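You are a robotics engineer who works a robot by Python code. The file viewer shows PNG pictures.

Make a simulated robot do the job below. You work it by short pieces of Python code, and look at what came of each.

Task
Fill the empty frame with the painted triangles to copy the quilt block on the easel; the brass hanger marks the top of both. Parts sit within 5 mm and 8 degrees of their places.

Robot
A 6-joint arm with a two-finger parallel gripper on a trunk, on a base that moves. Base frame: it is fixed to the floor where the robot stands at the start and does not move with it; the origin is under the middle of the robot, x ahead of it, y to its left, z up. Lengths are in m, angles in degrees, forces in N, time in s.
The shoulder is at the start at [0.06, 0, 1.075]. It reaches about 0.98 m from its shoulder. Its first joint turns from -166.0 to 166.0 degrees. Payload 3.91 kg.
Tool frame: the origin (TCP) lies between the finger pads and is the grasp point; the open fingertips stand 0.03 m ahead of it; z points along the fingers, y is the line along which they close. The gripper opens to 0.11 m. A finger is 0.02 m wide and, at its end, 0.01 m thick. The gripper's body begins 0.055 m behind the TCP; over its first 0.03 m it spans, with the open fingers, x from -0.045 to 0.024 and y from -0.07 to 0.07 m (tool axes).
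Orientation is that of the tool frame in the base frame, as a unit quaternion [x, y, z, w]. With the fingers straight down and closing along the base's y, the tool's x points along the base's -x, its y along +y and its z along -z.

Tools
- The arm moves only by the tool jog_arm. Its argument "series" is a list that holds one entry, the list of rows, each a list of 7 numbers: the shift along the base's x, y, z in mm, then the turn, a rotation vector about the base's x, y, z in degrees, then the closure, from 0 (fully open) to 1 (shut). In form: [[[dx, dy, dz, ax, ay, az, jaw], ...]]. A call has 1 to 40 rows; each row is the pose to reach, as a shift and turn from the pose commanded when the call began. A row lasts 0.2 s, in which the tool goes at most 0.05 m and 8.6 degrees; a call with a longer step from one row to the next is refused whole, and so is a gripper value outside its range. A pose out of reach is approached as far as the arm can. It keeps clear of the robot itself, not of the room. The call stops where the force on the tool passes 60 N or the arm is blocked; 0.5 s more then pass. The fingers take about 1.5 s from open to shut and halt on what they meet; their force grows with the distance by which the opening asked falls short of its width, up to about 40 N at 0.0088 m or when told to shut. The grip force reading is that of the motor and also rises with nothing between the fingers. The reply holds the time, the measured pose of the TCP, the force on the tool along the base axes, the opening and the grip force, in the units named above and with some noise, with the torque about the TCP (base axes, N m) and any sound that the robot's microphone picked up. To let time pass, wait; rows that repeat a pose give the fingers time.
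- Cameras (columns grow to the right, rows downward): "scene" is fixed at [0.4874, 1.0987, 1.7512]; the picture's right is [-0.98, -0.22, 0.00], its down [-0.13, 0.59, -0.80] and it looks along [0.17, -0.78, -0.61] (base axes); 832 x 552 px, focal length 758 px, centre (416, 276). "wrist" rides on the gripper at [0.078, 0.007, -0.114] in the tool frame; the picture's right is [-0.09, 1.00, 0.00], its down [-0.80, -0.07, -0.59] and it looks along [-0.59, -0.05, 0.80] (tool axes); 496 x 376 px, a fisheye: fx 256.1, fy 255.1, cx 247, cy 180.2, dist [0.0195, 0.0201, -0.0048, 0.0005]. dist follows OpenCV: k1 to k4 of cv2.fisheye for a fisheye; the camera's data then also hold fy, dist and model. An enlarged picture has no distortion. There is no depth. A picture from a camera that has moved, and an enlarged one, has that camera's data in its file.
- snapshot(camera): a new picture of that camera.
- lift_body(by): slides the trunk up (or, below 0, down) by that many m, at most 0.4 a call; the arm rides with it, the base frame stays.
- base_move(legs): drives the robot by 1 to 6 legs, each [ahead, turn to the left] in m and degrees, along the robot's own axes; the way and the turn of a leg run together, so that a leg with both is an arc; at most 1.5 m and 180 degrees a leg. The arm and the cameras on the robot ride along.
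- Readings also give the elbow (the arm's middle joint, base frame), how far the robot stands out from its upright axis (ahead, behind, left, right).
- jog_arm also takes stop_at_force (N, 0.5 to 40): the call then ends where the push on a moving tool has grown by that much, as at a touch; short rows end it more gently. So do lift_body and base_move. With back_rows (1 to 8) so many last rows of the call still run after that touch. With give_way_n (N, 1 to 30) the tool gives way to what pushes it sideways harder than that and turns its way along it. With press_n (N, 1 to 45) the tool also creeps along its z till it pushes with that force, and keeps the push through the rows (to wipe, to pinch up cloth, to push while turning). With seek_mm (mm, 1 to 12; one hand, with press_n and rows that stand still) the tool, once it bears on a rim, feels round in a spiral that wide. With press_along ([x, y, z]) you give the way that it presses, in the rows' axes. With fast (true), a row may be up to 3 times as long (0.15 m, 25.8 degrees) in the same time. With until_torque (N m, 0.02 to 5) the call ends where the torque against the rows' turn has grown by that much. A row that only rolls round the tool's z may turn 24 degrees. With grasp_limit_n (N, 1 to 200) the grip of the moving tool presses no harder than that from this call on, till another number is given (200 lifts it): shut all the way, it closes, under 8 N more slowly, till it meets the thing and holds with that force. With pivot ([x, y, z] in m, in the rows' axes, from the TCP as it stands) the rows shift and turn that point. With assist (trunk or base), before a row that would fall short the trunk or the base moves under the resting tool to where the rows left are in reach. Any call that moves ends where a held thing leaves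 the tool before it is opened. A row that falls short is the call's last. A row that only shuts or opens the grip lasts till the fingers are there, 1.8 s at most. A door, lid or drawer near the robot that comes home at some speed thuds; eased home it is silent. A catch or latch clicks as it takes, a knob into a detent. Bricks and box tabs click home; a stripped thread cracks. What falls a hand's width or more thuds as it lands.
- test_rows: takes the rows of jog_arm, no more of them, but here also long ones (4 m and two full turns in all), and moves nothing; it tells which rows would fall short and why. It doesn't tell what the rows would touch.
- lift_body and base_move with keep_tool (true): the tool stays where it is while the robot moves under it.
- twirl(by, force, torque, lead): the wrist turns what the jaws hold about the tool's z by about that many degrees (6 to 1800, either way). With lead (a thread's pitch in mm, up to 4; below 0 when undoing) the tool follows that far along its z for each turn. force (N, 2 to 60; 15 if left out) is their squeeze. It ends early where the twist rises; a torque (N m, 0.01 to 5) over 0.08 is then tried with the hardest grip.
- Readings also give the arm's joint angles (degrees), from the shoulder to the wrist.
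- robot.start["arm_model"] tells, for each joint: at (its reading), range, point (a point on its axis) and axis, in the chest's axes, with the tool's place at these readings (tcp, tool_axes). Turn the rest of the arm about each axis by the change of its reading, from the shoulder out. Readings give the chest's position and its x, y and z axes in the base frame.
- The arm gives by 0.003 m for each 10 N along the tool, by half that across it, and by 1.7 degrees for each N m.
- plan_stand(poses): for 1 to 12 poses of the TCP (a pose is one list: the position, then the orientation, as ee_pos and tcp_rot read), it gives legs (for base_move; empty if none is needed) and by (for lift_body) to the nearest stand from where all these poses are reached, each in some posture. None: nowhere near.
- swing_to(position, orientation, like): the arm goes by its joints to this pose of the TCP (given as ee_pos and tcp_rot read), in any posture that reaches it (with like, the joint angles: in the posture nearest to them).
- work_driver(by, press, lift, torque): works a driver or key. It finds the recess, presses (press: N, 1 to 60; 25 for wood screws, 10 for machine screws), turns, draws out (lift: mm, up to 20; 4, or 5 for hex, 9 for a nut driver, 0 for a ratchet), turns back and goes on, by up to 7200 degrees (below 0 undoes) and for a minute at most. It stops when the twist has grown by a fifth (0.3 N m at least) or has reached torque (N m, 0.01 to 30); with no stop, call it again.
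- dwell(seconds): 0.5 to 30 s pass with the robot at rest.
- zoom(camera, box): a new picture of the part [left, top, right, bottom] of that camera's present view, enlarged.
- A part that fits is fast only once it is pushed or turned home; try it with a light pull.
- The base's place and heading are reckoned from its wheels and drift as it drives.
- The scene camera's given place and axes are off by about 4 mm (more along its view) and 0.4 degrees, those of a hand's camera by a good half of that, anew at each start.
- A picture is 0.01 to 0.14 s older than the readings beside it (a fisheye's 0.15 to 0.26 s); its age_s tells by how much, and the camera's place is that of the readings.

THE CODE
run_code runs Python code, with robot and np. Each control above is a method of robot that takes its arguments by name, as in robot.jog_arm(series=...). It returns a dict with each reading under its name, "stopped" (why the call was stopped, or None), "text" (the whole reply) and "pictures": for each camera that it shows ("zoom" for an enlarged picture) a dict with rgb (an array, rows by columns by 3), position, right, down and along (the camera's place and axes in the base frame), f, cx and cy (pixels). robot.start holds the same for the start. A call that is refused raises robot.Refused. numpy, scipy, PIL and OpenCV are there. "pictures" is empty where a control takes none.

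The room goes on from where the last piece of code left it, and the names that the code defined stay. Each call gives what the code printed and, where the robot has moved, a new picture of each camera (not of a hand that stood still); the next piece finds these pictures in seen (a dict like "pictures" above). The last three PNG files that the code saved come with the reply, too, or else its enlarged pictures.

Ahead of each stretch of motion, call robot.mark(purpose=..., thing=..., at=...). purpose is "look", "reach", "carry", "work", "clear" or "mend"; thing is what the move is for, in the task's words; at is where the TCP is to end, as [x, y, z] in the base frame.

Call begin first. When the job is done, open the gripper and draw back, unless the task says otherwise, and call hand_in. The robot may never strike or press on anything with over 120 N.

Request:
begin()

```text
The code runs in /workdir/runs/start0.
clock: 0.0
ee_pos: [0.386, 0.1202, 1.1219]
tcp_rot: [0.0, 1.0, 0.001, 0.0]
force: [0.5, 0.6, -0.6]
ft_torque: [0.0, -0.01, -0.01]
gripper_width: 0.11
grasp_force: 0.1
joint angles: [-20.1, -4.2, 0.0, 123.9, 0.0, 60.3, 20.1]
elbow: [0.067, 0.0035, 1.4781]
trunk travel left (down, up): [-0.5, 0.11]
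robot x, y, heading: [0.0028, 0.002, 0.1]
stands out: [0.44, 0.26, 0.263, 0.263]
chest position: [0.0006, -0.0001, 1.0751]
chest axes: [[1.0, 0.0, 0.0], [0.0, 1.0, 0.0], [0.0, 0.0, 1.0]]
at 0 s; pictures: scene, wrist
```

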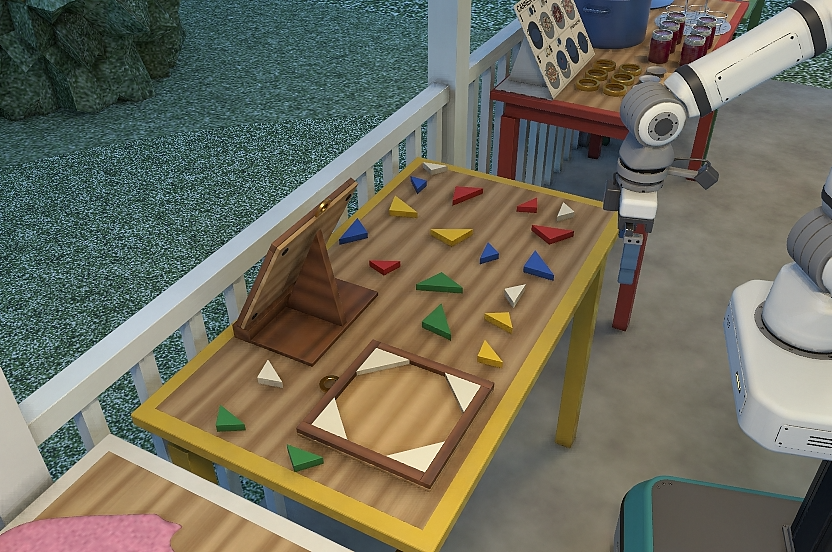

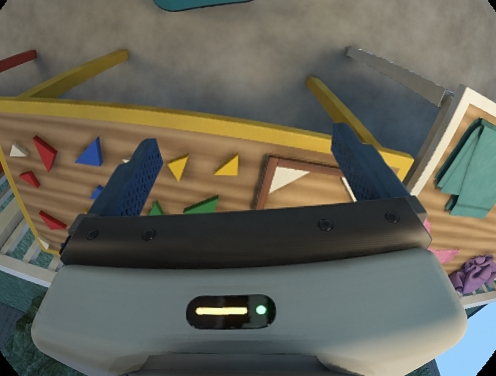

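```python
import numpy as np, cv2
from PIL import Image
print(robot.start.keys())
for k,v in robot.start.items():
    if k!='pictures': print(k, v)
for c,p in robot.start['pictures'].items():
    print(c, {k:v for k,v in p.items() if k!='rgb'})
z=robot.zoom(camera='scene', box=[210,160,410,380]); Image.fromarray(z['pictures']['zoom']['rgb']).save('z1.png')
print({k:v for k,v in z['pictures']['zoom'].items() if k!='rgb'}, z['pictures']['zoom']['rgb'].shape)
z=robot.zoom(camera='scene', box=[280,320,510,500]); Image.fromarray(z['pictures']['zoom']['rgb']).save('z2.png')
z=robot.zoom(camera='scene', box=[330,140,630,380]); Image.fromarray(z['pictures']['zoom']['rgb']).save('z3.png')
```

```text
dict_keys(['stopped', 'text', 'clock', 'ee_pos', 'tcp_rot', 'force', 'ft_torque', 'gripper_width', 'grasp_force', 'joint angles', 'elbow', 'trunk travel left (down, up)', 'robot x, y, heading', 'stands out', 'chest position', 'chest axes', 'pictures', 'arm_model'])
stopped None
text clock: 0.0
ee_pos: [0.386, 0.1202, 1.1219]
tcp_rot: [0.0, 1.0, 0.001, 0.0]
force: [0.5, 0.6, -0.6]
ft_torque: [0.0, -0.01, -0.01]
gripper_width: 0.11
grasp_force: 0.1
joint angles: [-20.1, -4.2, 0.0, 123.9, 0.0, 60.3, 20.1]
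elbow: [0.067, 0.0035, 1.4781]
trunk travel left (down, up): [-0.5, 0.11]
robot x, y, heading: [0.0028, 0.002, 0.1]
stands out: [0.44, 0.26, 0.263, 0.263]
chest position: [0.0006, -0.0001, 1.0751]
chest axes: [[1.0, 0.0, 0.0], [0.0, 1.0, 0.0], [0.0, 0.0, 1.0]]
clock 0.0
ee_pos [0.386, 0.1202, 1.1219]
tcp_rot [0.0, 1.0, 0.001, 0.0]
force [0.5, 0.6, -0.6]
ft_torque [0.0, -0.01, -0.01]
gripper_width 0.11
grasp_force 0.1
joint angles [-20.1, -4.2, 0.0, 123.9, 0.0, 60.3, 20.1]
elbow [0.067, 0.0035, 1.4781]
trunk travel left (down, up) [-0.5, 0.11]
robot x, y, heading [0.0028, 0.002, 0.1]
stands out [0.44, 0.26, 0.263, 0.263]
chest position [0.0006, -0.0001, 1.0751]
chest axes [[1.0, 0.0, 0.0], [0.0, 1.0, 0.0], [0.0, 0.0, 1.0]]
arm_model {'at': [-20.09, -4.24, 0.0, 123.95, 0.0, 60.3, 20.1], 'range': [[-164.0, 164.0], [-84.0, 118.0], [0.0, 0.0], [2.0, 147.0], [-164.0, 164.0], [-115.0, 115.0], [-172.0, 172.0]], 'point': [[0.06, 0.0, -0.1598], [0.06, 0.0, 0.0002], [0.0516, -0.0031, 0.1198], [0.0676, 0.0027, 0.4019], [0.1817, 0.0445, 0.376], [0.387, 0.1196, 0.2513], [0.387, 0.1196, 0.1813]], 'axis': [[0.0, 0.0, -1.0], [-0.3436, 0.9391, 0.0], [0.0, 0.0, 0.0], [-0.3436, 0.9391, 0.0], [0.8157, 0.2984, -0.4955], [-0.3436, 0.9391, 0.0], [0.0, 0.0, -1.0]], 'slides': [False, False, False, False, False, False, False], 'tcp': [0.387, 0.1196, 0.0463], 'tool_axes': [[-1.0, 0.0, 0.0], [0.0, 1.0, 0.0], [0.0, 0.0, -1.0]]}
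scene {'position': array([0.4874, 1.0987, 1.7512]), 'right': array([-0.9757, -0.2193,  0.    ]), 'down': array([-0.1328,  0.5911, -0.7956]), 'along': array([ 0.1745, -0.7762, -0.6058]), 'f': 758.3, 'cx': 416.0, 'cy': 276.0, 'age_s': 0.11}
wrist {'position': array([0.3106, 0.1273, 1.2354]), 'right': array([0.0872, 0.9962, 0.0015]), 'down': array([ 0.8016, -0.0711,  0.5936]), 'along': array([ 0.5914, -0.0505, -0.8047]), 'f': 256.1, 'cx': 247.0, 'cy': 180.2, 'fy': 255.1, 'dist': array([ 0.0195,  0.0201, -0.0048,  0.0005]), 'model': 'fisheye', 'age_s': 0.189}
{'position': array([0.4874, 1.0987, 1.7512]), 'right': array([-0.9757, -0.2193,  0.    ]), 'down': array([-0.1328,  0.5911, -0.7956]), 'along': array([ 0.1745, -0.7762, -0.6058]), 'f': 1902.7, 'cx': 682.0, 'cy': 291.1, 'age_s': 0.11} (552, 832, 3)
at 0 s; pictures: z1.png, z2.png, z3.png
```

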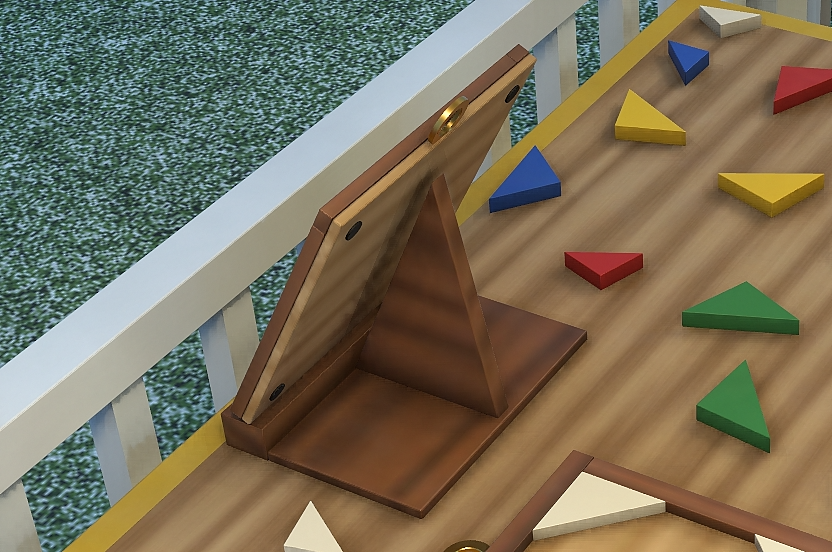

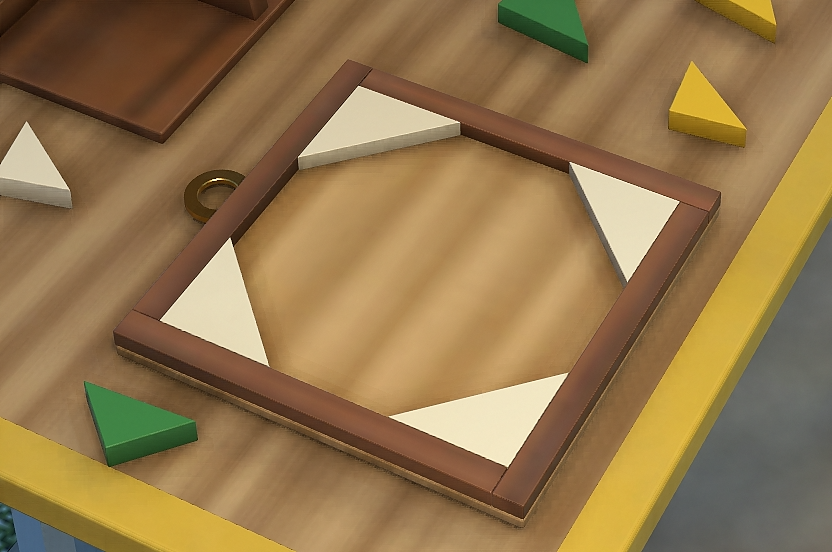

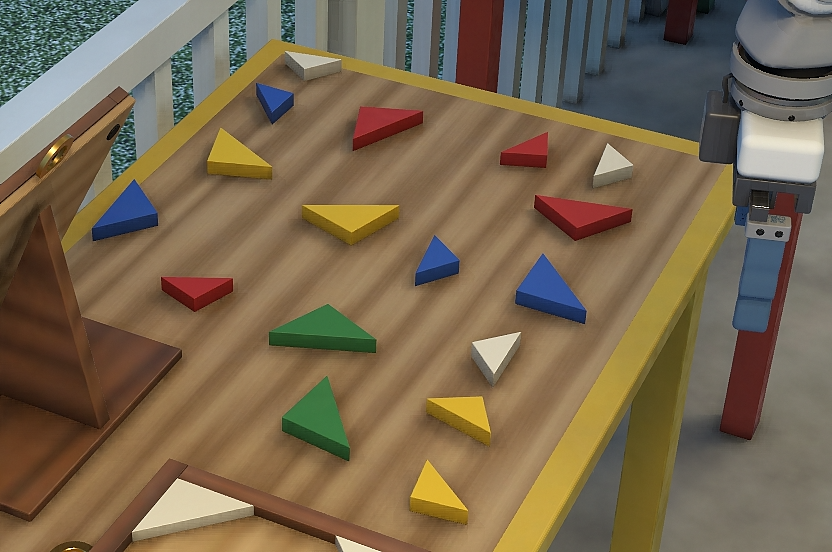

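```python
from scipy.spatial.transform import Rotation as R
def ray(p,u,v):
    if p.get('model')=='fisheye':
        K=np.array([[p['f'],0,p['cx']],[0,p['fy'],p['cy']],[0,0,1.]])
        x=(u-p['cx'])/p['f']; y=(v-p['cy'])/p['fy']
        td=np.hypot(x,y); k=p['dist']; t=td
        for _ in range(20):
            f=t*(1+k[0]*t**2+k[1]*t**4+k[2]*t**6+k[3]*t**8)-td
            t-=f/(1+3*k[0]*t**2+5*k[1]*t**4+7*k[2]*t**6+9*k[3]*t**8)
        s=np.sin(t)/max(td,1e-9)
        d=np.array(p['right'])*x*s+np.array(p['down'])*y*s+np.array(p['along'])*np.cos(t)
    else:
        d=np.array(p['right'])*(u-p['cx'])/p['f']+np.array(p['down'])*(v-p['cy'])/p.get('fy',p['f'])+np.array(p['along'])
    return np.array(p['position']), d/np.linalg.norm(d)
def hit(p,u,v,z):
    o,d=ray(p,u,v); return o+d*(z-o[2])/d[2]
def proj(p,X):
    X=np.atleast_2d(X)-np.array(p['position'])
    x=X@np.array(p['right']); y=X@np.array(p['down']); z=X@np.array(p['along'])
    if p.get('model')=='fisheye':
        r=np.hypot(x,y); t=np.arctan2(r,z); k=p['dist']
        td=t*(1+k[0]*t**2+k[1]*t**4+k[2]*t**6+k[3]*t**8)
        return np.c_[p['cx']+p['f']*td*x/np.maximum(r,1e-9), p['cy']+p['fy']*td*y/np.maximum(r,1e-9)]
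    return np.c_[p['cx']+p['f']*x/z, p['cy']+p.get('fy',p['f'])*y/z]
def tri(rays):
    A=np.zeros((3,3));b=np.zeros(3)
    for o,d in rays:
        M=np.eye(3)-np.outer(d,d);A+=M;b+=M@o
    X=np.linalg.solve(A,b)
    return X,[np.linalg.norm(np.cross(X-o,d)) for o,d in rays]
def Z(cam,box,name=None):
    p=robot.zoom(camera=cam,box=box)['pictures']['zoom']
    if name: Image.fromarray(p['rgb']).save(name)
    return p
S0=robot.start['pictures']['scene']; W0=robot.start['pictures']['wrist']
w1=Z('wrist',[150,120,350,230],'w1.png'); print({k:v for k,v in w1.items() if k!='rgb'})
w2=Z('wrist',[0,90,140,260],'w2.png')
```

```text
{'position': array([0.3106, 0.1273, 1.2354]), 'right': array([0.0872, 0.9962, 0.0015]), 'down': array([ 0.8016, -0.0711,  0.5936]), 'along': array([ 0.5914, -0.0505, -0.8047]), 'f': 593.9, 'cx': 239.6, 'cy': 261.2, 'age_s': 0.189}
at 0 s; pictures: w1.png, w2.png
```

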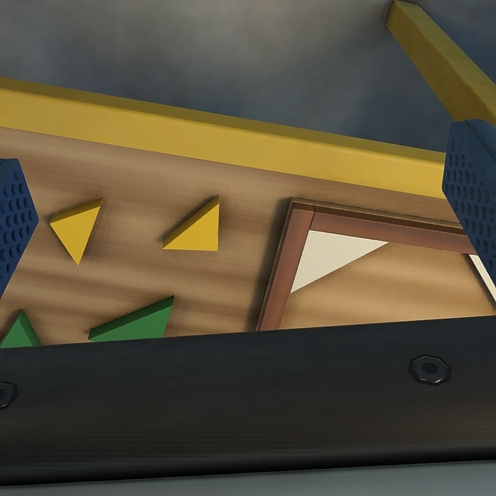

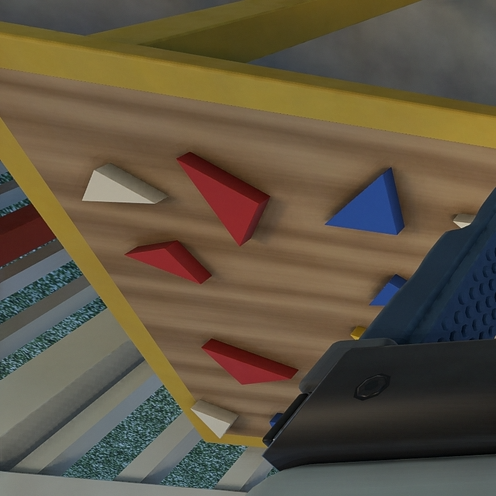

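```python
z1=Z('scene',[210,160,410,380]); z2=Z('scene',[280,320,510,500]); z3=Z('scene',[330,140,630,380])
for a,b in [((z2,680,202),(w1,309,231)),((z2,570,162),(w1,291,293)),((z2,627,282),(w1,388,241)),((z2,720,192),(w1,291,203)),((z2,669,110),(w1,218,250)),((z2,692,61),(w1,163,248)),((z2,746,131),(w1,219,201))]:
    print(tri([ray(*a),ray(*b)]))
```

```text
(array([0.58737169, 0.16574462, 0.81023147]), [np.float64(0.008112144835533568), np.float64(0.008112144835533736)])
(array([0.65326468, 0.14823841, 0.81136711]), [np.float64(0.008178032279486892), np.float64(0.008178032279486774)])
(array([0.60528197, 0.23288482, 0.81004252]), [np.float64(0.006787003588910319), np.float64(0.006787003588910353)])
(array([0.56464397, 0.15055803, 0.80497306]), [np.float64(0.005214873641326991), np.float64(0.005214873641327004)])
(array([0.60513125, 0.08593953, 0.80410911]), [np.float64(0.007647633769073636), np.float64(0.00764763376907381)])
(array([0.59863125, 0.03831823, 0.80334537]), [np.float64(0.008275879789500343), np.float64(0.008275879789500352)])
(array([0.55826788, 0.0913211 , 0.80055804]), [np.float64(0.006909706013966583), np.float64(0.006909706013966518)])
at 0 s; pictures: 007_zoom.png, 008_zoom.png, 009_zoom.png
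```

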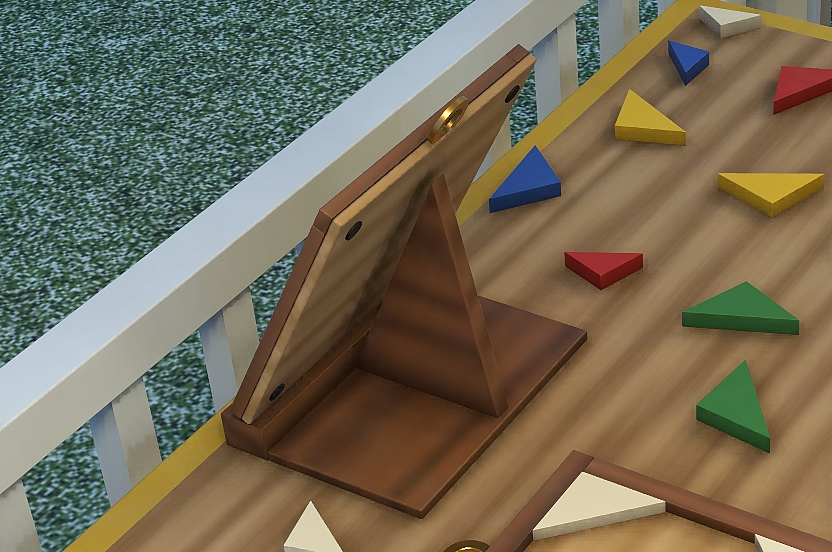

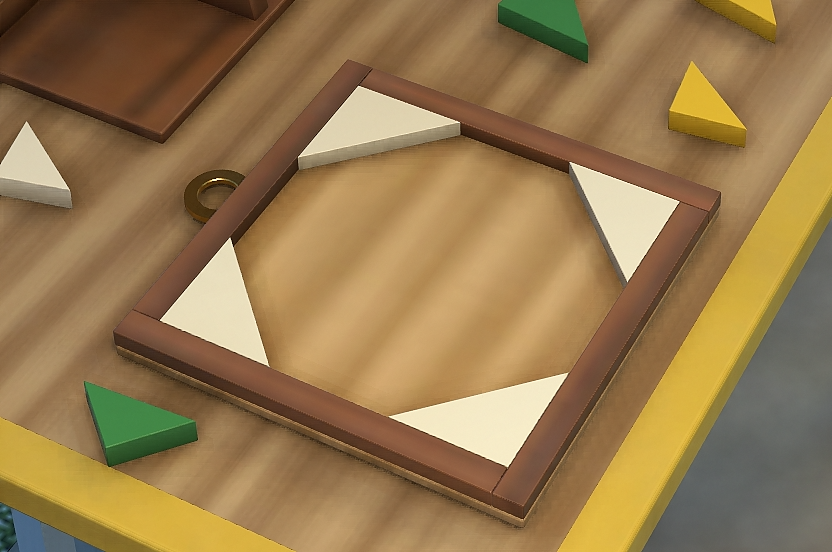

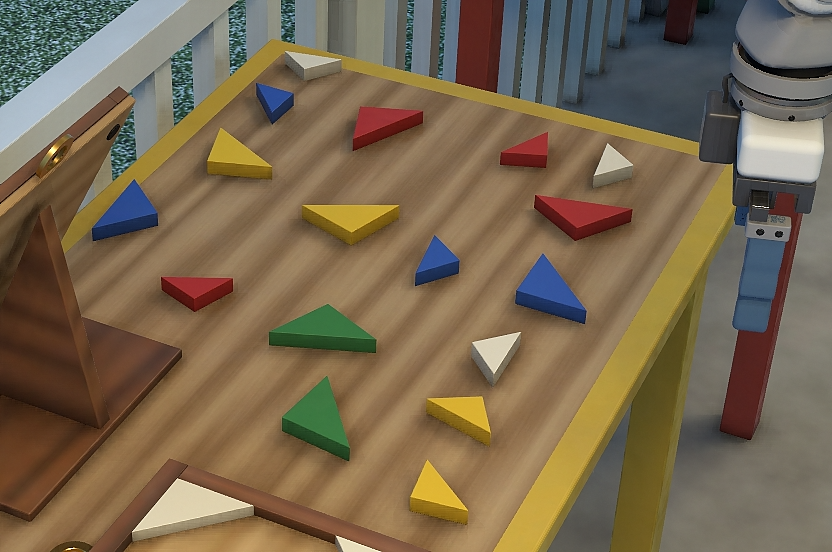

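```python
def ortho(p,x0,x1,y0,y1,z,res=0.001):
    # image: up = +x, left=+y
    xs=np.arange(x1,x0,-res); ys=np.arange(y1,y0,-res)
    Xg,Yg=np.meshgrid(xs,ys,indexing='ij')
    P=np.c_[Xg.ravel(),Yg.ravel(),np.full(Xg.size,z)]
    uv=proj(p,P).astype(np.float32)
    return cv2.remap(p['rgb'],uv[:,0].reshape(Xg.shape),uv[:,1].reshape(Xg.shape),cv2.INTER_CUBIC)
zz=Z('scene',[120,140,640,552])
o=ortho(zz,0.45,1.2,-0.65,0.6,0.802,0.001)
for x in np.arange(0.5,1.2,0.1):
    r=int((1.2-x)*1000); cv2.line(o,(0,r),(15,r),(255,255,255),1); cv2.putText(o,'%.1f'%x,(18,r+4),0,0.4,(255,255,255))
for y in np.arange(-0.6,0.6,0.1):
    c=int((0.6-y)*1000); cv2.line(o,(c,0),(c,15),(255,255,255),1); cv2.putText(o,'%.1f'%y,(c-10,28),0,0.4,(255,255,255))
Image.fromarray(o).save('o.png')
print('easel base', [hit(z1,*q,0.797).round(3) for q in [(422,511),(586,331),(226,440)]])
print('frame', [hit(z2,*q,0.808).round(3) for q in [(349,60),(720,192),(524,505),(114,332)]])
print('frame inner', [hit(z2,*q,0.808).round(3) for q in [(360,86),(680,202),(507,467),(160,320)]])
for zt in (0.98,1.0,1.02,1.04): print(zt,[hit(z1,*q,zt).round(3) for q in [(322,210),(520,45)]])
```

```text
easel base [array([0.887, 0.172, 0.797]), array([ 0.826, -0.055,  0.797]), array([1.056, 0.131, 0.797])]
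frame [array([0.794, 0.097, 0.808]), array([0.56 , 0.158, 0.808]), array([0.624, 0.392, 0.808]), array([0.859, 0.331, 0.808])]
frame inner [array([0.781, 0.118, 0.808]), array([0.581, 0.171, 0.808]), array([0.637, 0.372, 0.808]), array([0.838, 0.318, 0.808])]
0.98 [array([0.979, 0.074, 0.98 ]), array([ 0.909, -0.18 ,  0.98 ])]
1.0 [array([0.967, 0.101, 1.   ]), array([ 0.898, -0.147,  1.   ])]
1.02 [array([0.954, 0.127, 1.02 ]), array([ 0.887, -0.114,  1.02 ])]
1.04 [array([0.941, 0.154, 1.04 ]), array([ 0.876, -0.081,  1.04 ])]
at 0 s; pictures: o.png
```

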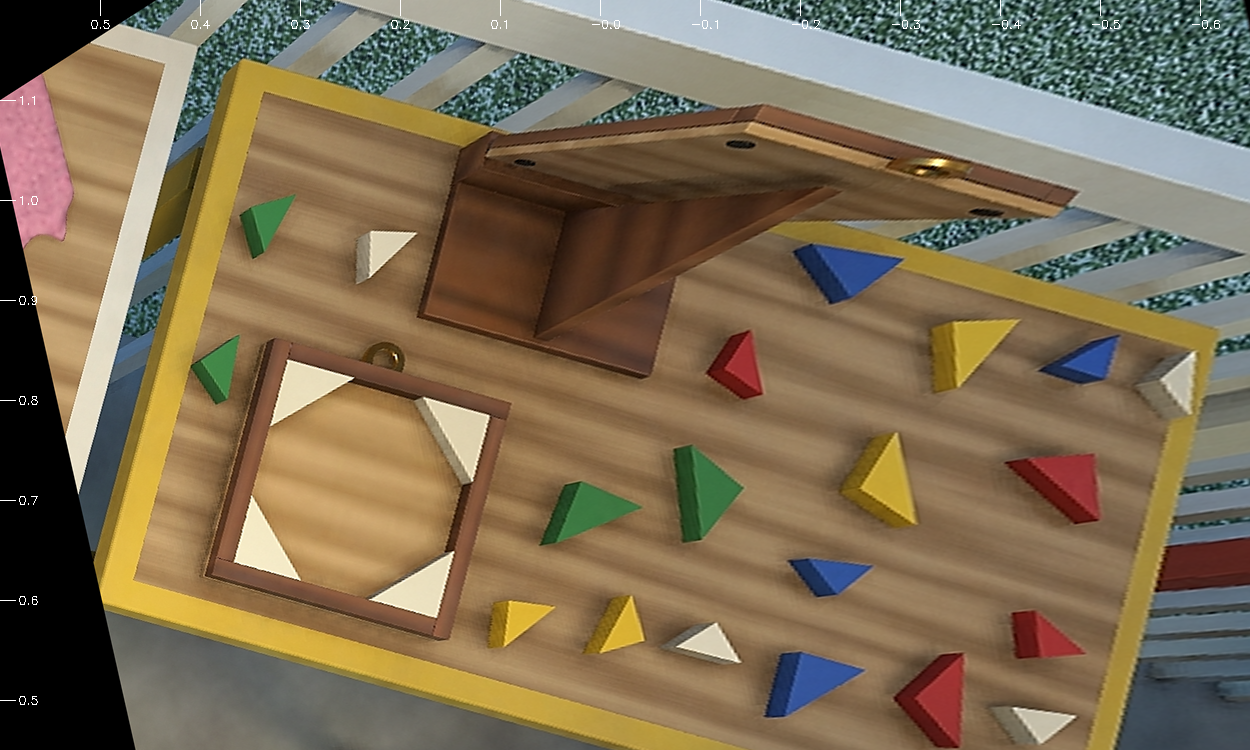

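```python
g1=Z('scene',[570,50,750,300],'g1.png')
g2=Z('scene',[600,220,832,552],'g2.png')
g3=Z('scene',[380,0,640,200],'g3.png')
```

```text
at 0 s; pictures: g1.png, g2.png, g3.png
```

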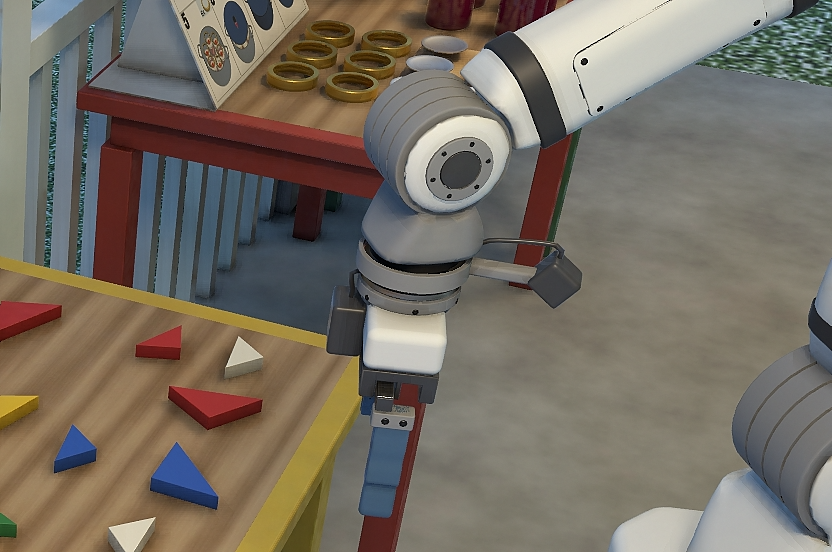

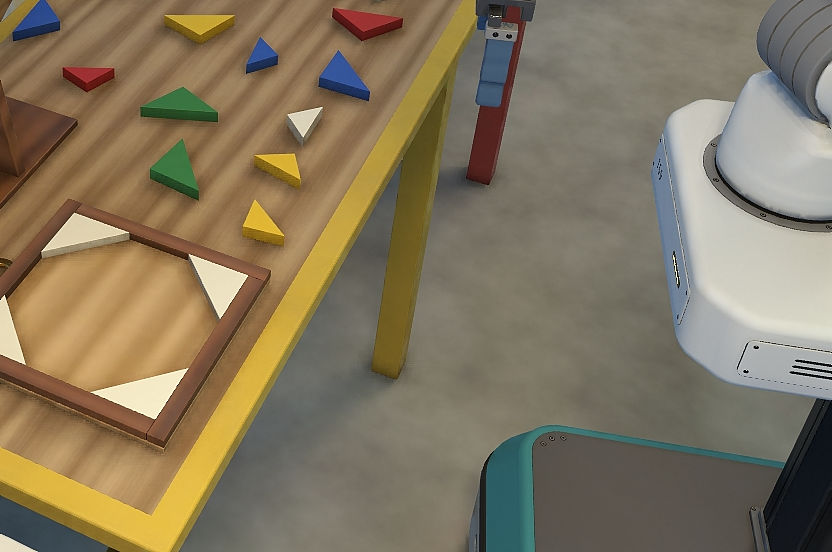

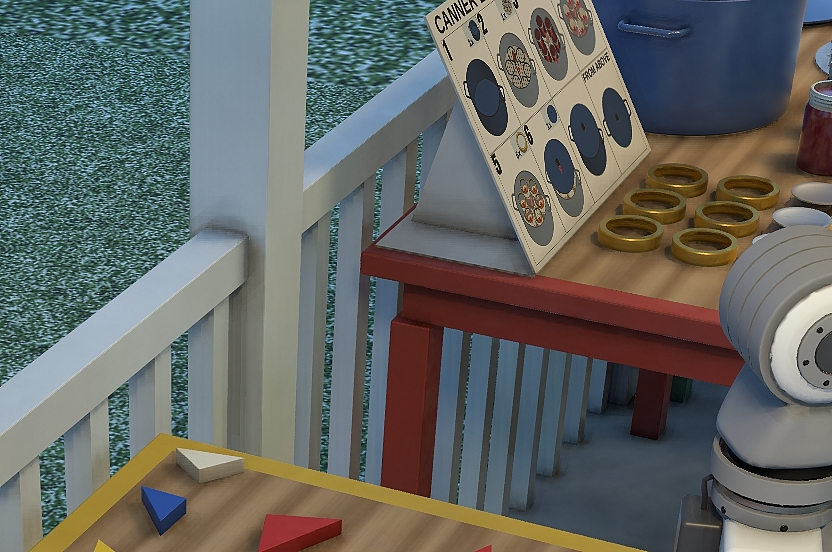

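```python
for z in (0.86,0.88,0.9,0.915,0.93):
    print(z,'ring',[hit(g2,*q,z).round(3)[:2] for q in [(705,150),(820,231)]],'box',[hit(g2,*q,z).round(3)[:2] for q in [(672,120),(703,295),(750,335),(705,99)]])
for z in (0.2,0.25,0.3,0.35): print(z,'base',[hit(g2,*q,z).round(3)[:2] for q in [(490,470),(550,427),(486,550),(783,464),(765,510)]])
print('legs',hit(g2,388,377,0).round(3), hit(W0,127,52,0).round(3),hit(W0,310,78,0).round(3), 'base in wrist',[hit(W0,200,8,z).round(3) for z in (0.2,0.3)])
print('table corners',[hit(S0,*q,0.79).round(3) for q in [(132,412),(419,157),(434,549)]], hit(z3,735,165,0.79).round(3))
def Rtool(yaw):
    # fingers down; yaw=0: tool x=-x, y=+y
    return R.from_euler('z',yaw,degrees=True)*R.from_quat([0,1,0,0])
pts=[(0.975,0.335),(0.955,0.215),(0.835,0.38),(0.82,-0.575),(0.84,-0.49),(0.48,-0.44),(0.93,-0.25),(0.6,0.2),(0.56,-0.1),(0.8,0.32)]
poses=[[x,y,0.83]+list(Rtool(-15).as_quat()) for x,y in pts]
r=robot.plan_stand(poses=poses); print(r['text'])
```

```text
0.86 ring [array([ 0.115, -0.079]), array([0.017, 0.031])] box [array([ 0.144, -0.126]), array([0.144, 0.151]), array([0.108, 0.195]), array([ 0.103, -0.176])]
0.88 ring [array([ 0.123, -0.052]), array([0.027, 0.055])] box [array([ 0.152, -0.099]), array([0.152, 0.173]), array([0.117, 0.216]), array([ 0.111, -0.147])]
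0.9 ring [array([ 0.131, -0.026]), array([0.038, 0.079])] box [array([ 0.16 , -0.071]), array([0.16 , 0.194]), array([0.125, 0.236]), array([ 0.12 , -0.119])]
0.915 ring [array([ 0.138, -0.006]), array([0.046, 0.097])] box [array([ 0.165, -0.051]), array([0.166, 0.21 ]), array([0.131, 0.251]), array([ 0.126, -0.097])]
0.93 ring [array([0.144, 0.014]), array([0.054, 0.115])] box [array([ 0.171, -0.03 ]), array([0.171, 0.226]), array([0.138, 0.266]), array([ 0.133, -0.076])]
0.2 base [array([ 0.238, -0.115]), array([ 0.15 , -0.214]), array([0.243, 0.019]), array([-0.181, -0.22 ]), array([-0.143, -0.132])]
0.25 base [array([ 0.246, -0.076]), array([ 0.161, -0.172]), array([0.25 , 0.054]), array([-0.16 , -0.178]), array([-0.122, -0.092])]
0.3 base [array([ 0.254, -0.037]), array([ 0.172, -0.129]), array([0.258, 0.089]), array([-0.138, -0.135]), array([-0.102, -0.053])]
0.35 base [array([0.262, 0.002]), array([ 0.182, -0.087]), array([0.266, 0.124]), array([-0.116, -0.093]), array([-0.082, -0.013])]
legs [ 0.382 -0.432  0.   ] [ 0.386 -0.467  0.   ] [0.625 0.411 0.   ] base in wrist [array([ 0.257, -0.043,  0.2  ]), array([ 0.262, -0.026,  0.3  ])]
table corners [array([1.15 , 0.344, 0.79 ]), array([ 0.87, -0.64,  0.79]), array([0.599, 0.486, 0.79 ])] [ 0.353 -0.481  0.79 ]
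legs: [[0.525, 0.0]]
by: -0.4
at 0 s; pictures: scene, wrist
```

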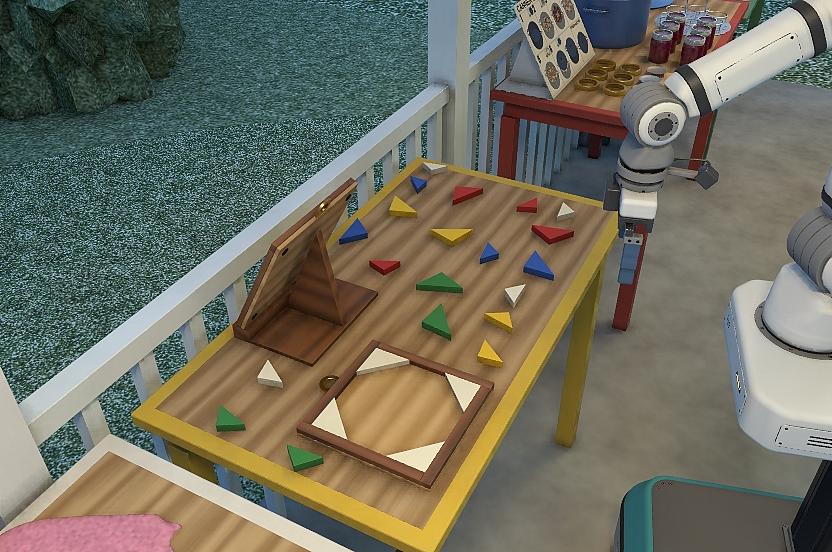

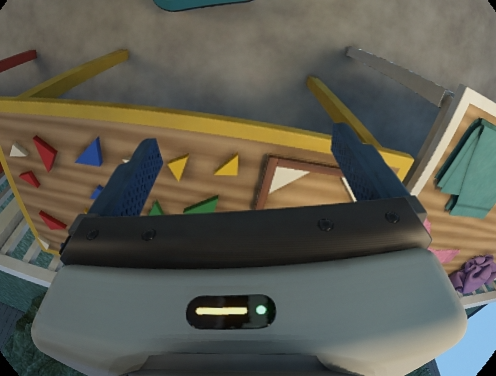

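```python
AM=robot.start['arm_model']
def fk(q,full=False):
    Rm=np.eye(3); t=np.zeros(3); pts=[]
    for i in range(7):
        ax=np.array(AM['axis'][i]); p=np.array(AM['point'][i])
        pts.append(Rm@p+t)
        if np.linalg.norm(ax)<0.5: continue
        Ri=R.from_rotvec(ax/np.linalg.norm(ax)*np.radians(q[i]-AM['at'][i])).as_matrix()
        t=t+Rm@(p-Ri@p); Rm=Rm@Ri
    P=Rm@np.array(AM['tcp'])+t; A=Rm@np.array(AM['tool_axes']).T
    return (P,A,pts) if full else (P,A)
for e in (2,10,20,30,60,120,140,147):
    P,A,pts=fk([0,0,0,e,0,0,0],True); print(e, np.linalg.norm(pts[5]-pts[1]).round(3), pts[3].round(3), pts[5].round(3))
# check scene camera against the fingers
Rt=R.from_quat(robot.start['tcp_rot']).as_matrix(); T=np.array(robot.start['ee_pos'])
for l in [(0.01,0.065,0.03),(-0.01,0.065,0.03),(0,0,-0.205)]:
    print(l,proj(g1,T+Rt@np.array(l)).round(1))
print('cam',proj(g1,W0['position']).round(1))
g4=Z('scene',[600,200,670,300],'g4.png')
for l in [(0.01,0.065,0.03),(-0.01,0.065,0.03),(0.01,0.055,0.03)]:
    print(l,proj(g4,T+Rt@np.array(l)).round(1))
g5=Z('wrist',[90,110,200,220],'g5.png');g6=Z('wrist',[310,100,420,210],'g6.png')
for l in [(0.01,0.065,0.03),(-0.01,0.065,0.03),(0.01,0.055,0.03),(-0.01,0.055,0.03)]:
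    print(l,proj(g6,T+Rt@np.array(l)).round(1),proj(g5,T+Rt@(np.array(l)*[1,-1,1])).round(1))
```

```text
2 0.771 [ 0.098 -0.     0.4  ] [ 0.073 -0.     0.771]
10 0.774 [ 0.098 -0.     0.4  ] [ 0.125 -0.     0.771]
20 0.771 [ 0.098 -0.     0.4  ] [ 0.189 -0.     0.761]
30 0.763 [ 0.098 -0.     0.4  ] [ 0.25 -0.    0.74]
60 0.705 [ 0.098 -0.     0.4  ] [ 0.399 -0.     0.618]
120 0.451 [ 0.098 -0.     0.4  ] [0.437 0.    0.248]
140 0.336 [ 0.098 -0.     0.4  ] [ 0.365 -0.     0.141]
147 0.293 [ 0.098 -0.     0.4  ] [ 0.331 -0.     0.11 ]
(0.01, 0.065, 0.03) [[388.6 497.9]]
(-0.01, 0.065, 0.03) [[357.2 493.8]]
(0, 0, -0.205) [[439.  117.6]]
cam [[536.8 272.1]]
(0.01, 0.065, 0.03) [[395.  416.8]]
(-0.01, 0.065, 0.03) [[316.4 406.6]]
(0.01, 0.055, 0.03) [[394.9 394.3]]
(0.01, 0.065, 0.03) [[146.2 141.1]] [[276.  149.4]]
(-0.01, 0.065, 0.03) [[128.9 242.7]] [[313.2 249.6]]
(0.01, 0.055, 0.03) [[ 87.3 145.8]] [[334.2 144.6]]
(-0.01, 0.055, 0.03) [[ 74.4 246.8]] [[367.4 245.5]]
at 0 s; pictures: g4.png, g5.png, g6.png
```

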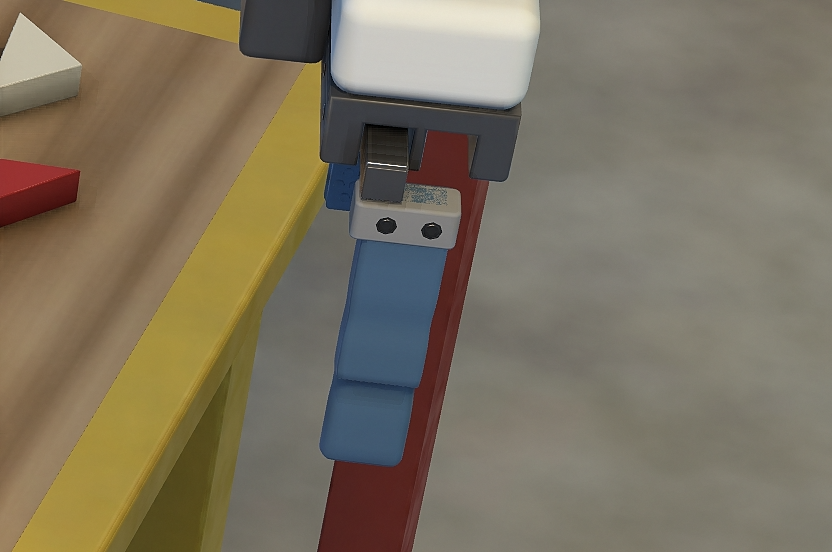

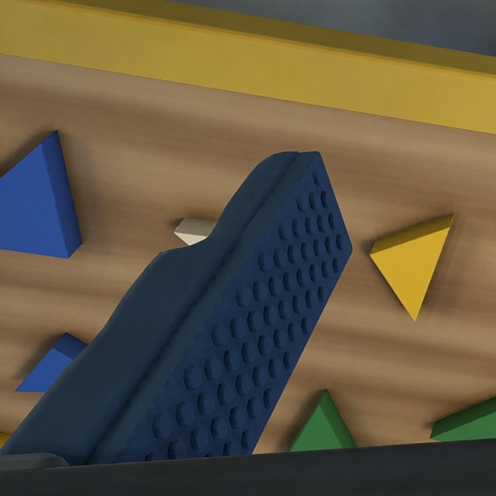

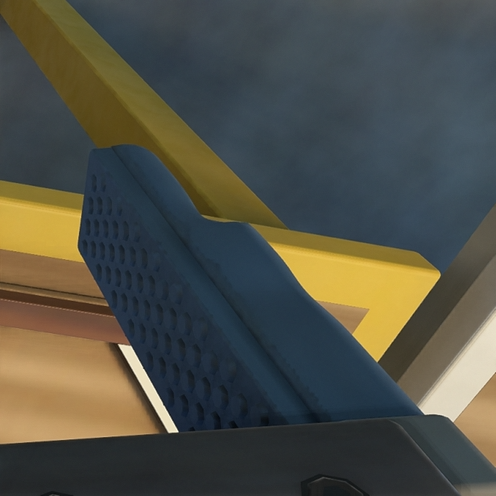

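```python
from scipy.optimize import least_squares
def adj(p,c):
    q=dict(p); Rr=R.from_rotvec(c[:3]).as_matrix()
    for k in ('right','down','along'): q[k]=Rr@np.array(p[k])
    q['position']=np.array(p['position'])+c[3:6]; return q
pairs=[((z2,680,202),(w1,309,231)),((z2,570,162),(w1,291,293)),((z2,627,282),(w1,388,241)),((z2,669,110),(w1,218,250)),((z2,692,61),(w1,163,248)),((z2,746,131),(w1,219,201)),
 ((z3,543,254),(w2,326,224)),((z3,585,310),(w2,391,168)),((z3,516,291),(w2,389,234)),((z3,535,195),(w2,178,158))]
pairs=pairs[:9]
sq=[(360,86),(680,202),(507,467),(160,320)]
def res(c):
    r=list(c[:3]/np.radians(0.4))+list(c[3:6]/0.004)
    for l,uv in [((0.01,0.066,0.03),(402,466)),((-0.01,0.066,0.03),(318,458))]:
        r+=list((proj(adj(g4,c),T+Rt@np.array(l))[0]-uv)/8)
    for i,(a,b) in enumerate(pairs):
        z=c[6] if i<3 else c[7]
        r+=list((hit(adj(a[0],c),a[1],a[2],z)-hit(*b,z))[:2]/0.004)
    return np.array(r)
s=least_squares(res,np.r_[np.zeros(6),0.808,0.802]); cS=s.x; print(cS.round(4),res(cS).round(1))
zz_=adj(zz,cS)
o=ortho(zz_,0.4,1.15,-0.7,0.55,cS[7],0.001)
for x in np.arange(0.5,1.15,0.1):
    r=int((1.15-x)*1000); cv2.line(o,(0,r),(15,r),(255,255,255),1); cv2.putText(o,'%.1f'%x,(18,r+4),0,0.4,(255,255,255))
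for y in np.arange(-0.6,0.55,0.1):
    c=int((0.55-y)*1000); cv2.line(o,(c,0),(c,15),(255,255,255),1); cv2.putText(o,'%.1f'%y,(c-10,28),0,0.4,(255,255,255))
Image.fromarray(o).save('o.png')
F=[hit(adj(z2,cS),*q,cS[6]) for q in sq]; print(np.round(F,4),[np.linalg.norm(F[i]-F[i-1]).round(4) for i in range(4)])
print('table corners',[hit(adj(S0,cS),*q,cS[7]-0.014).round(3) for q in [(132,412),(419,157),(434,549)]], hit(adj(z3,cS),735,165,cS[7]-0.014).round(3))
a=Z('scene',[410,270,540,380],'a.png'); b=Z('scene',[290,330,410,450],'b.png')
```

```text
[-1.070e-02 -7.200e-03 -2.800e-03  7.000e-04 -7.000e-04  1.300e-03
  8.228e-01  8.168e-01] [-1.5 -1.  -0.4  0.2 -0.2  0.3 -0.3  0.3  0.4  0.1 -0.6  0.2 -0.4 -0.
  0.1  0.2 -0.2 -0.3 -0.4 -0.1  0.3  0.3 -0.5  0.3  1.2 -2.5 -0.   2.5]
[[0.7858 0.107  0.8228]
 [0.5855 0.1626 0.8228]
 [0.6419 0.3641 0.8228]
 [0.8422 0.3083 0.8228]] [np.float64(0.209), np.float64(0.2079), np.float64(0.2092), np.float64(0.2079)]
table corners [array([1.157, 0.33 , 0.803]), array([ 0.877, -0.67 ,  0.803]), array([0.604, 0.478, 0.803])] [ 0.356 -0.499  0.803]
at 0 s; pictures: o.png, a.png, b.png
```

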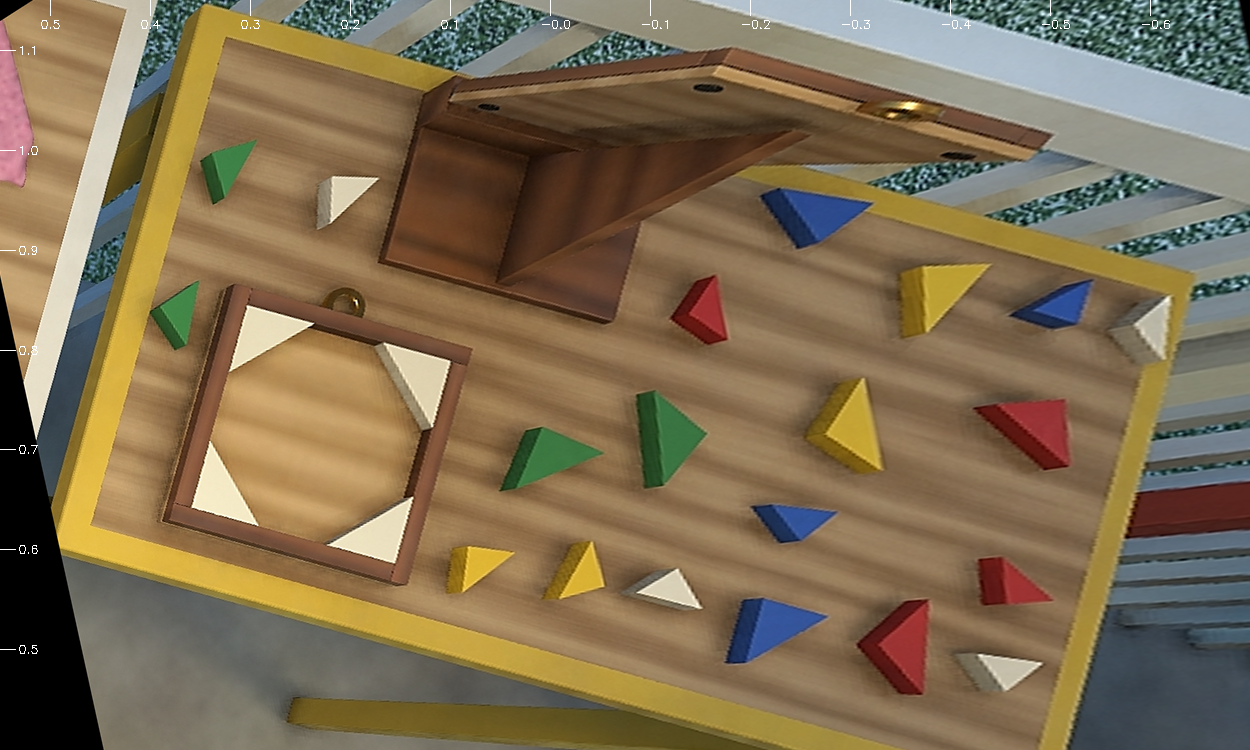

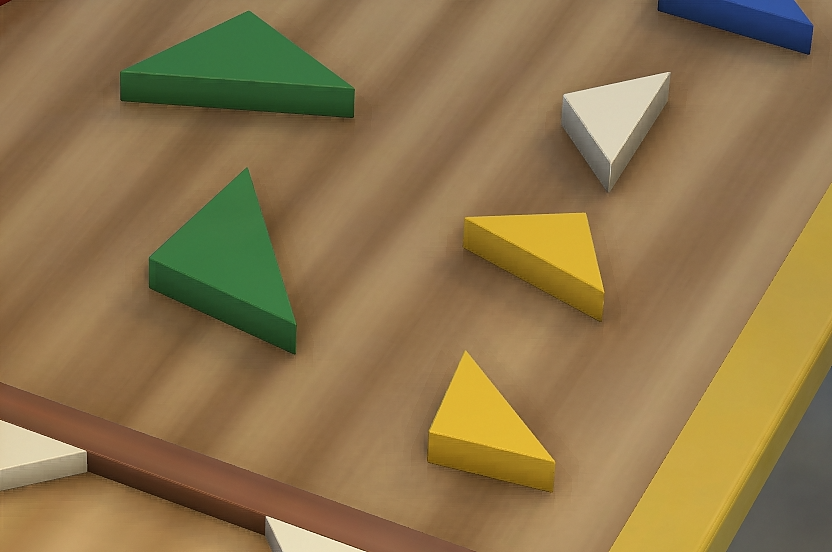

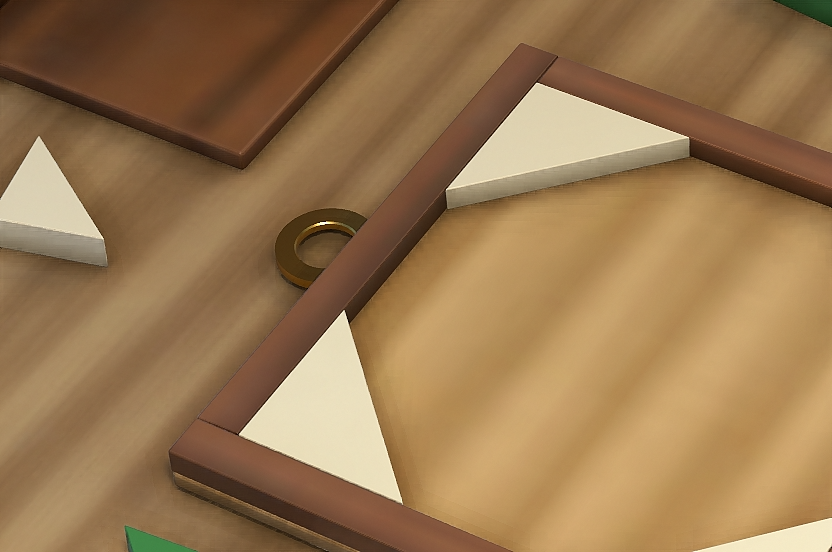

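```python
aa=adj(a,cS); bb=adj(b,cS)
def height(p,top,bot,ztop):
    X=hit(p,*top,ztop); hs=np.linspace(0,0.03,301)
    e=[np.linalg.norm(proj(p,X-[0,0,h])[0]-bot) for h in hs]; return hs[np.argmin(e)],min(e)
zt=cS[7]
for tr in [[(120.5,71),(249,11),(355,89)],[(149,258),(247,167),(297,324)],[(464,218),(586,213),(604,292)],[(429,432),(466,350),(555,461)],[(562,96),(670,71),(610,162)]]:
    V=[hit(aa,*q,zt) for q in tr]; print([round(np.linalg.norm(V[i]-V[i-1])*1000,1) for i in range(3)])
print(height(aa,(355,89),(354,118),zt),height(aa,(297,324),(296,354),zt),height(aa,(555,461),(553,492),zt))
print('corner',height(bb,(689,138),(689,157),cS[6]),height(bb,(447,190),(448,209),cS[6]), 'rim',height(bb,(169,451),(172,472),cS[6]),height(bb,(169,451),(175,485),cS[6]))
for tr in [[(538,83),(689,138),(447,190)],[(239,434),(344,310),(402,503)]]:
    V=[hit(bb,*q,cS[6]) for q in tr]; print([round(np.linalg.norm(V[i]-V[i-1])*1000,1) for i in range(3)])
```

```text
[np.float64(95.5), np.float64(67.2), np.float64(67.6)]
[np.float64(67.2), np.float64(67.6), np.float64(95.3)]
[np.float64(66.4), np.float64(47.5), np.float64(47.0)]
[np.float64(46.7), np.float64(47.5), np.float64(65.9)]
[np.float64(45.2), np.float64(48.2), np.float64(66.4)]
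(np.float64(0.014899999999999998), np.float64(0.30006726319931054)) (np.float64(0.014899999999999998), np.float64(0.05261354509914777)) (np.float64(0.015199999999999998), np.float64(0.7824788632177962))
corner (np.float64(0.0101), np.float64(0.1039279999501641)) (np.float64(0.009999999999999998), np.float64(0.1417798768383369)) rim (np.float64(0.010899999999999998), np.float64(0.226449437182813)) (np.float64(0.0178), np.float64(1.3320084459229409))
[np.float64(68.7), np.float64(68.2), np.float64(96.7)]
[np.float64(68.1), np.float64(68.4), np.float64(96.6)]
at 0 s; pictures: none, as the robot has not moved
```

```python
LOG=[]
def show(r):
    print({k:r[k] for k in ('stopped','clock','ee_pos','tcp_rot','force','gripper_width','grasp_force','joint angles','robot x, y, heading','chest position') if k in r})
robot.mark(purpose='reach',thing='painted triangles on the table',at=[0.585,0.052,1.122])
r=robot.base_move(legs=[[0.186,-8]]); print(r['text']); last=r
```

```text
clock: 2.2
ee_pos: [0.5874, 0.0562, 1.1229]
tcp_rot: [0.07, 0.998, 0.0, 0.001]
force: [-0.1, 0.1, 0.1]
ft_torque: [0.0, 0.0, 0.03]
gripper_width: 0.11
grasp_force: 0.1
joint angles: [-20.1, -4.3, 0.0, 124.0, 0.0, 60.3, 20.1]
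elbow: [0.2563, -0.0187, 1.4765]
trunk travel left (down, up): [-0.5, 0.11]
robot x, y, heading: [0.1912, -0.0066, -7.8]
stands out: [0.44, 0.26, 0.263, 0.263]
chest position: [0.1891, -0.0076, 1.0755]
chest axes: [[0.9906, -0.1369, 0.0002], [0.1369, 0.9906, 0.0], [-0.0002, 0.0001, 1.0]]
at 2 s; pictures: scene, wrist
```

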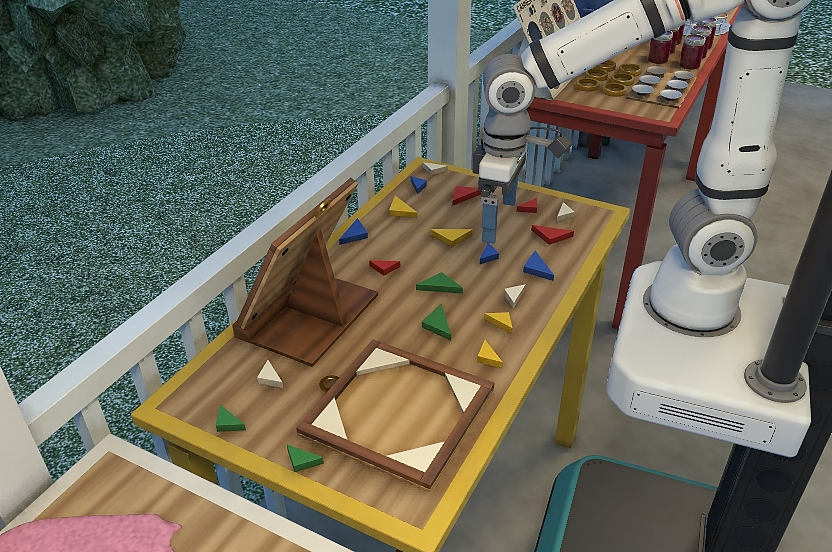

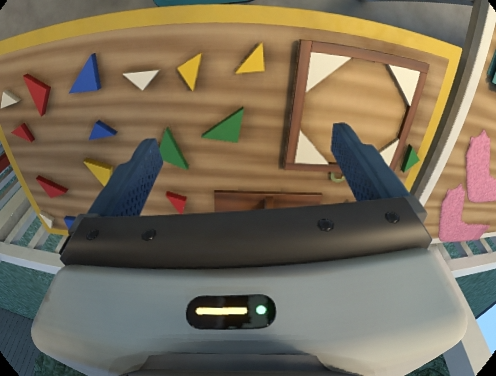

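```python
for i in range(5):
    r=robot.snapshot(camera='wrist'); p=r['pictures']['wrist']
    print([ (k,r[k]) for k in r if k not in('pictures','text')][:4],p['position'],p['right'],p['along'])
print(r['text'])
V1={}
V1['frame']=Z('wrist',[270,25,440,195],'v1.png')
V1['mid']=Z('wrist',[110,25,280,195],'v2.png')
V1['right']=Z('wrist',[0,40,150,210],'v3.png')
for k,p in V1.items(): print(k,p['position'],p['right'],p['along'],p['f'],p['cx'],p['cy'],p['rgb'].shape)
SA=Z('scene',[450,120,570,260])
```

```text
[('stopped', None), ('taken', '')] [0.5133 0.0753 1.2344] [ 0.2237  0.9747 -0.0024] [ 0.5787 -0.1347 -0.8043]
[('stopped', None), ('taken', '')] [0.5133 0.0753 1.2344] [ 0.2237  0.9747 -0.0024] [ 0.5787 -0.1347 -0.8043]
[('stopped', None), ('taken', '')] [0.5133 0.0753 1.2344] [ 0.2237  0.9747 -0.0024] [ 0.5787 -0.1347 -0.8043]
[('stopped', None), ('taken', '')] [0.5133 0.0753 1.2344] [ 0.2237  0.9747 -0.0024] [ 0.5787 -0.1347 -0.8043]
[('stopped', None), ('taken', '')] [0.5133 0.0753 1.2344] [ 0.2237  0.9747 -0.0024] [ 0.5787 -0.1347 -0.8043]
taken
frame [0.5133 0.0753 1.2344] [ 0.2237  0.9747 -0.0024] [ 0.5787 -0.1347 -0.8043] 508.0 -45.9 448.5 (496, 496, 3)
mid [0.5133 0.0753 1.2344] [ 0.2237  0.9747 -0.0024] [ 0.5787 -0.1347 -0.8043] 598.1 405.2 457.6 (496, 496, 3)
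right [0.5133 0.0753 1.2344] [ 0.2237  0.9747 -0.0024] [ 0.5787 -0.1347 -0.8043] 423.2 664.4 402.0 (496, 496, 3)
at 2 s; pictures: v1.png, v2.png, v3.png
```

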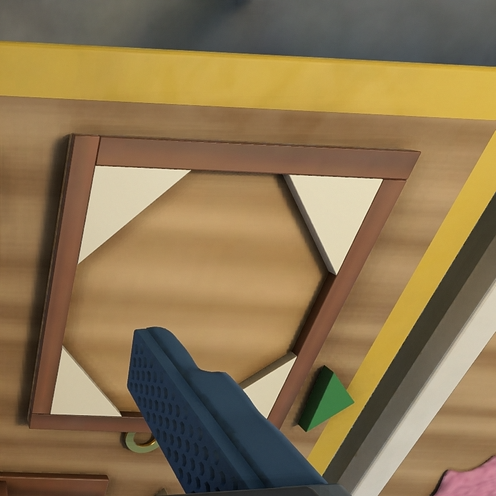

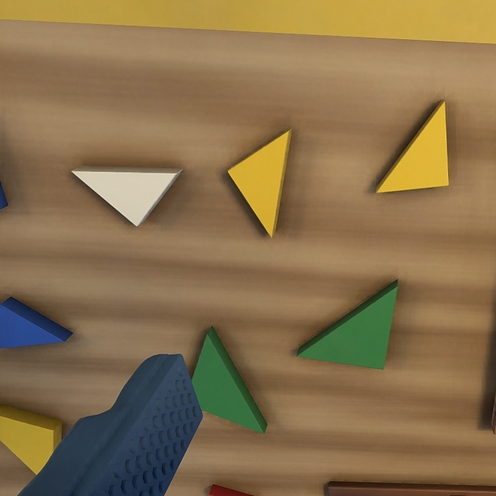

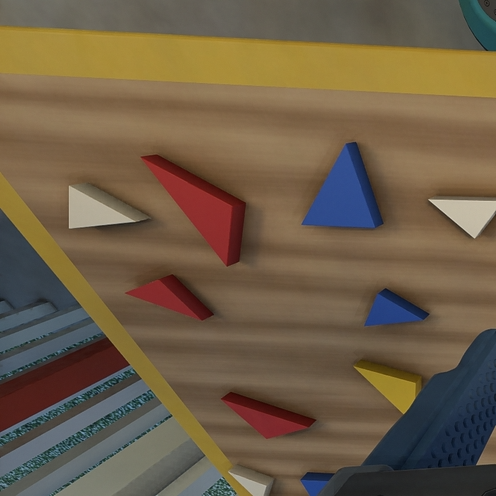

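```python
import time
th=np.radians(36.42); Rz5=R.from_euler('z',5,degrees=True).as_matrix()
Rcam_T=Rz5@np.array([[0,1,0],[-np.cos(th),0,-np.sin(th)],[-np.sin(th),0,np.cos(th)]]).T
Rvir_T=np.array([[0,1,0],[-1,0,0],[0,0,1.]]).T
Rv=Rcam_T.T@Rvir_T
VF=900.; VW,VH=2000,1060; VCX,VCY=1000.,120.
_uu,_vv=np.meshgrid(np.arange(VW),np.arange(VH))
_D=np.stack([(_uu-VCX)/VF,(_vv-VCY)/VF,np.ones_like(_uu,float)],-1)@Rv.T
_X=(_D[...,0]/_D[...,2]).astype(np.float32); _Y=(_D[...,1]/_D[...,2]).astype(np.float32)
BOX=[[x,y,x+112,y+112] for y in (0,104) for x in (4,98,192,286,380)]
def view():
    acc=np.zeros((VH,VW,3),np.float32); w=np.zeros((VH,VW),np.float32)
    for bx in BOX:
        p=robot.zoom(camera='wrist',box=bx)['pictures']['zoom']; H,W=p['rgb'].shape[:2]
        mu=_X*p['f']+p['cx']-0.5; mv=_Y*p['f']+p['cy']-0.5
        ww=np.clip(np.minimum(np.minimum(mu,W-1-mu),np.minimum(mv,H-1-mv))-1,0,30).astype(np.float32)
        acc+=cv2.remap(p['rgb'],mu.astype(np.float32),mv.astype(np.float32),cv2.INTER_CUBIC).astype(np.float32)*ww[...,None]; w+=ww
    img=np.clip(acc/np.maximum(w,1e-6)[...,None],0,255).astype(np.uint8)
    Rc=np.array([p['right'],p['down'],p['along']]).T; U_,_,Vt=np.linalg.svd(Rc); Rc=U_@Vt
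    return dict(img=img,valid=w>0,R0=Rc@Rv,t0=np.array(p['position']),R=Rc@Rv,t=np.array(p['position']))
t0=time.time(); v=view(); print(time.time()-t0)
VIEWS=[v]; v['read']=last
Image.fromarray(v['img']).save('v.png'); print(v['R0'].round(4))
```

```text
13.606473445892334
[[ 1.379e-01  9.904e-01  1.000e-04]
 [ 9.904e-01 -1.379e-01 -2.400e-03]
 [-2.400e-03  4.000e-04 -1.000e+00]]
at 2 s; pictures: v.png
```

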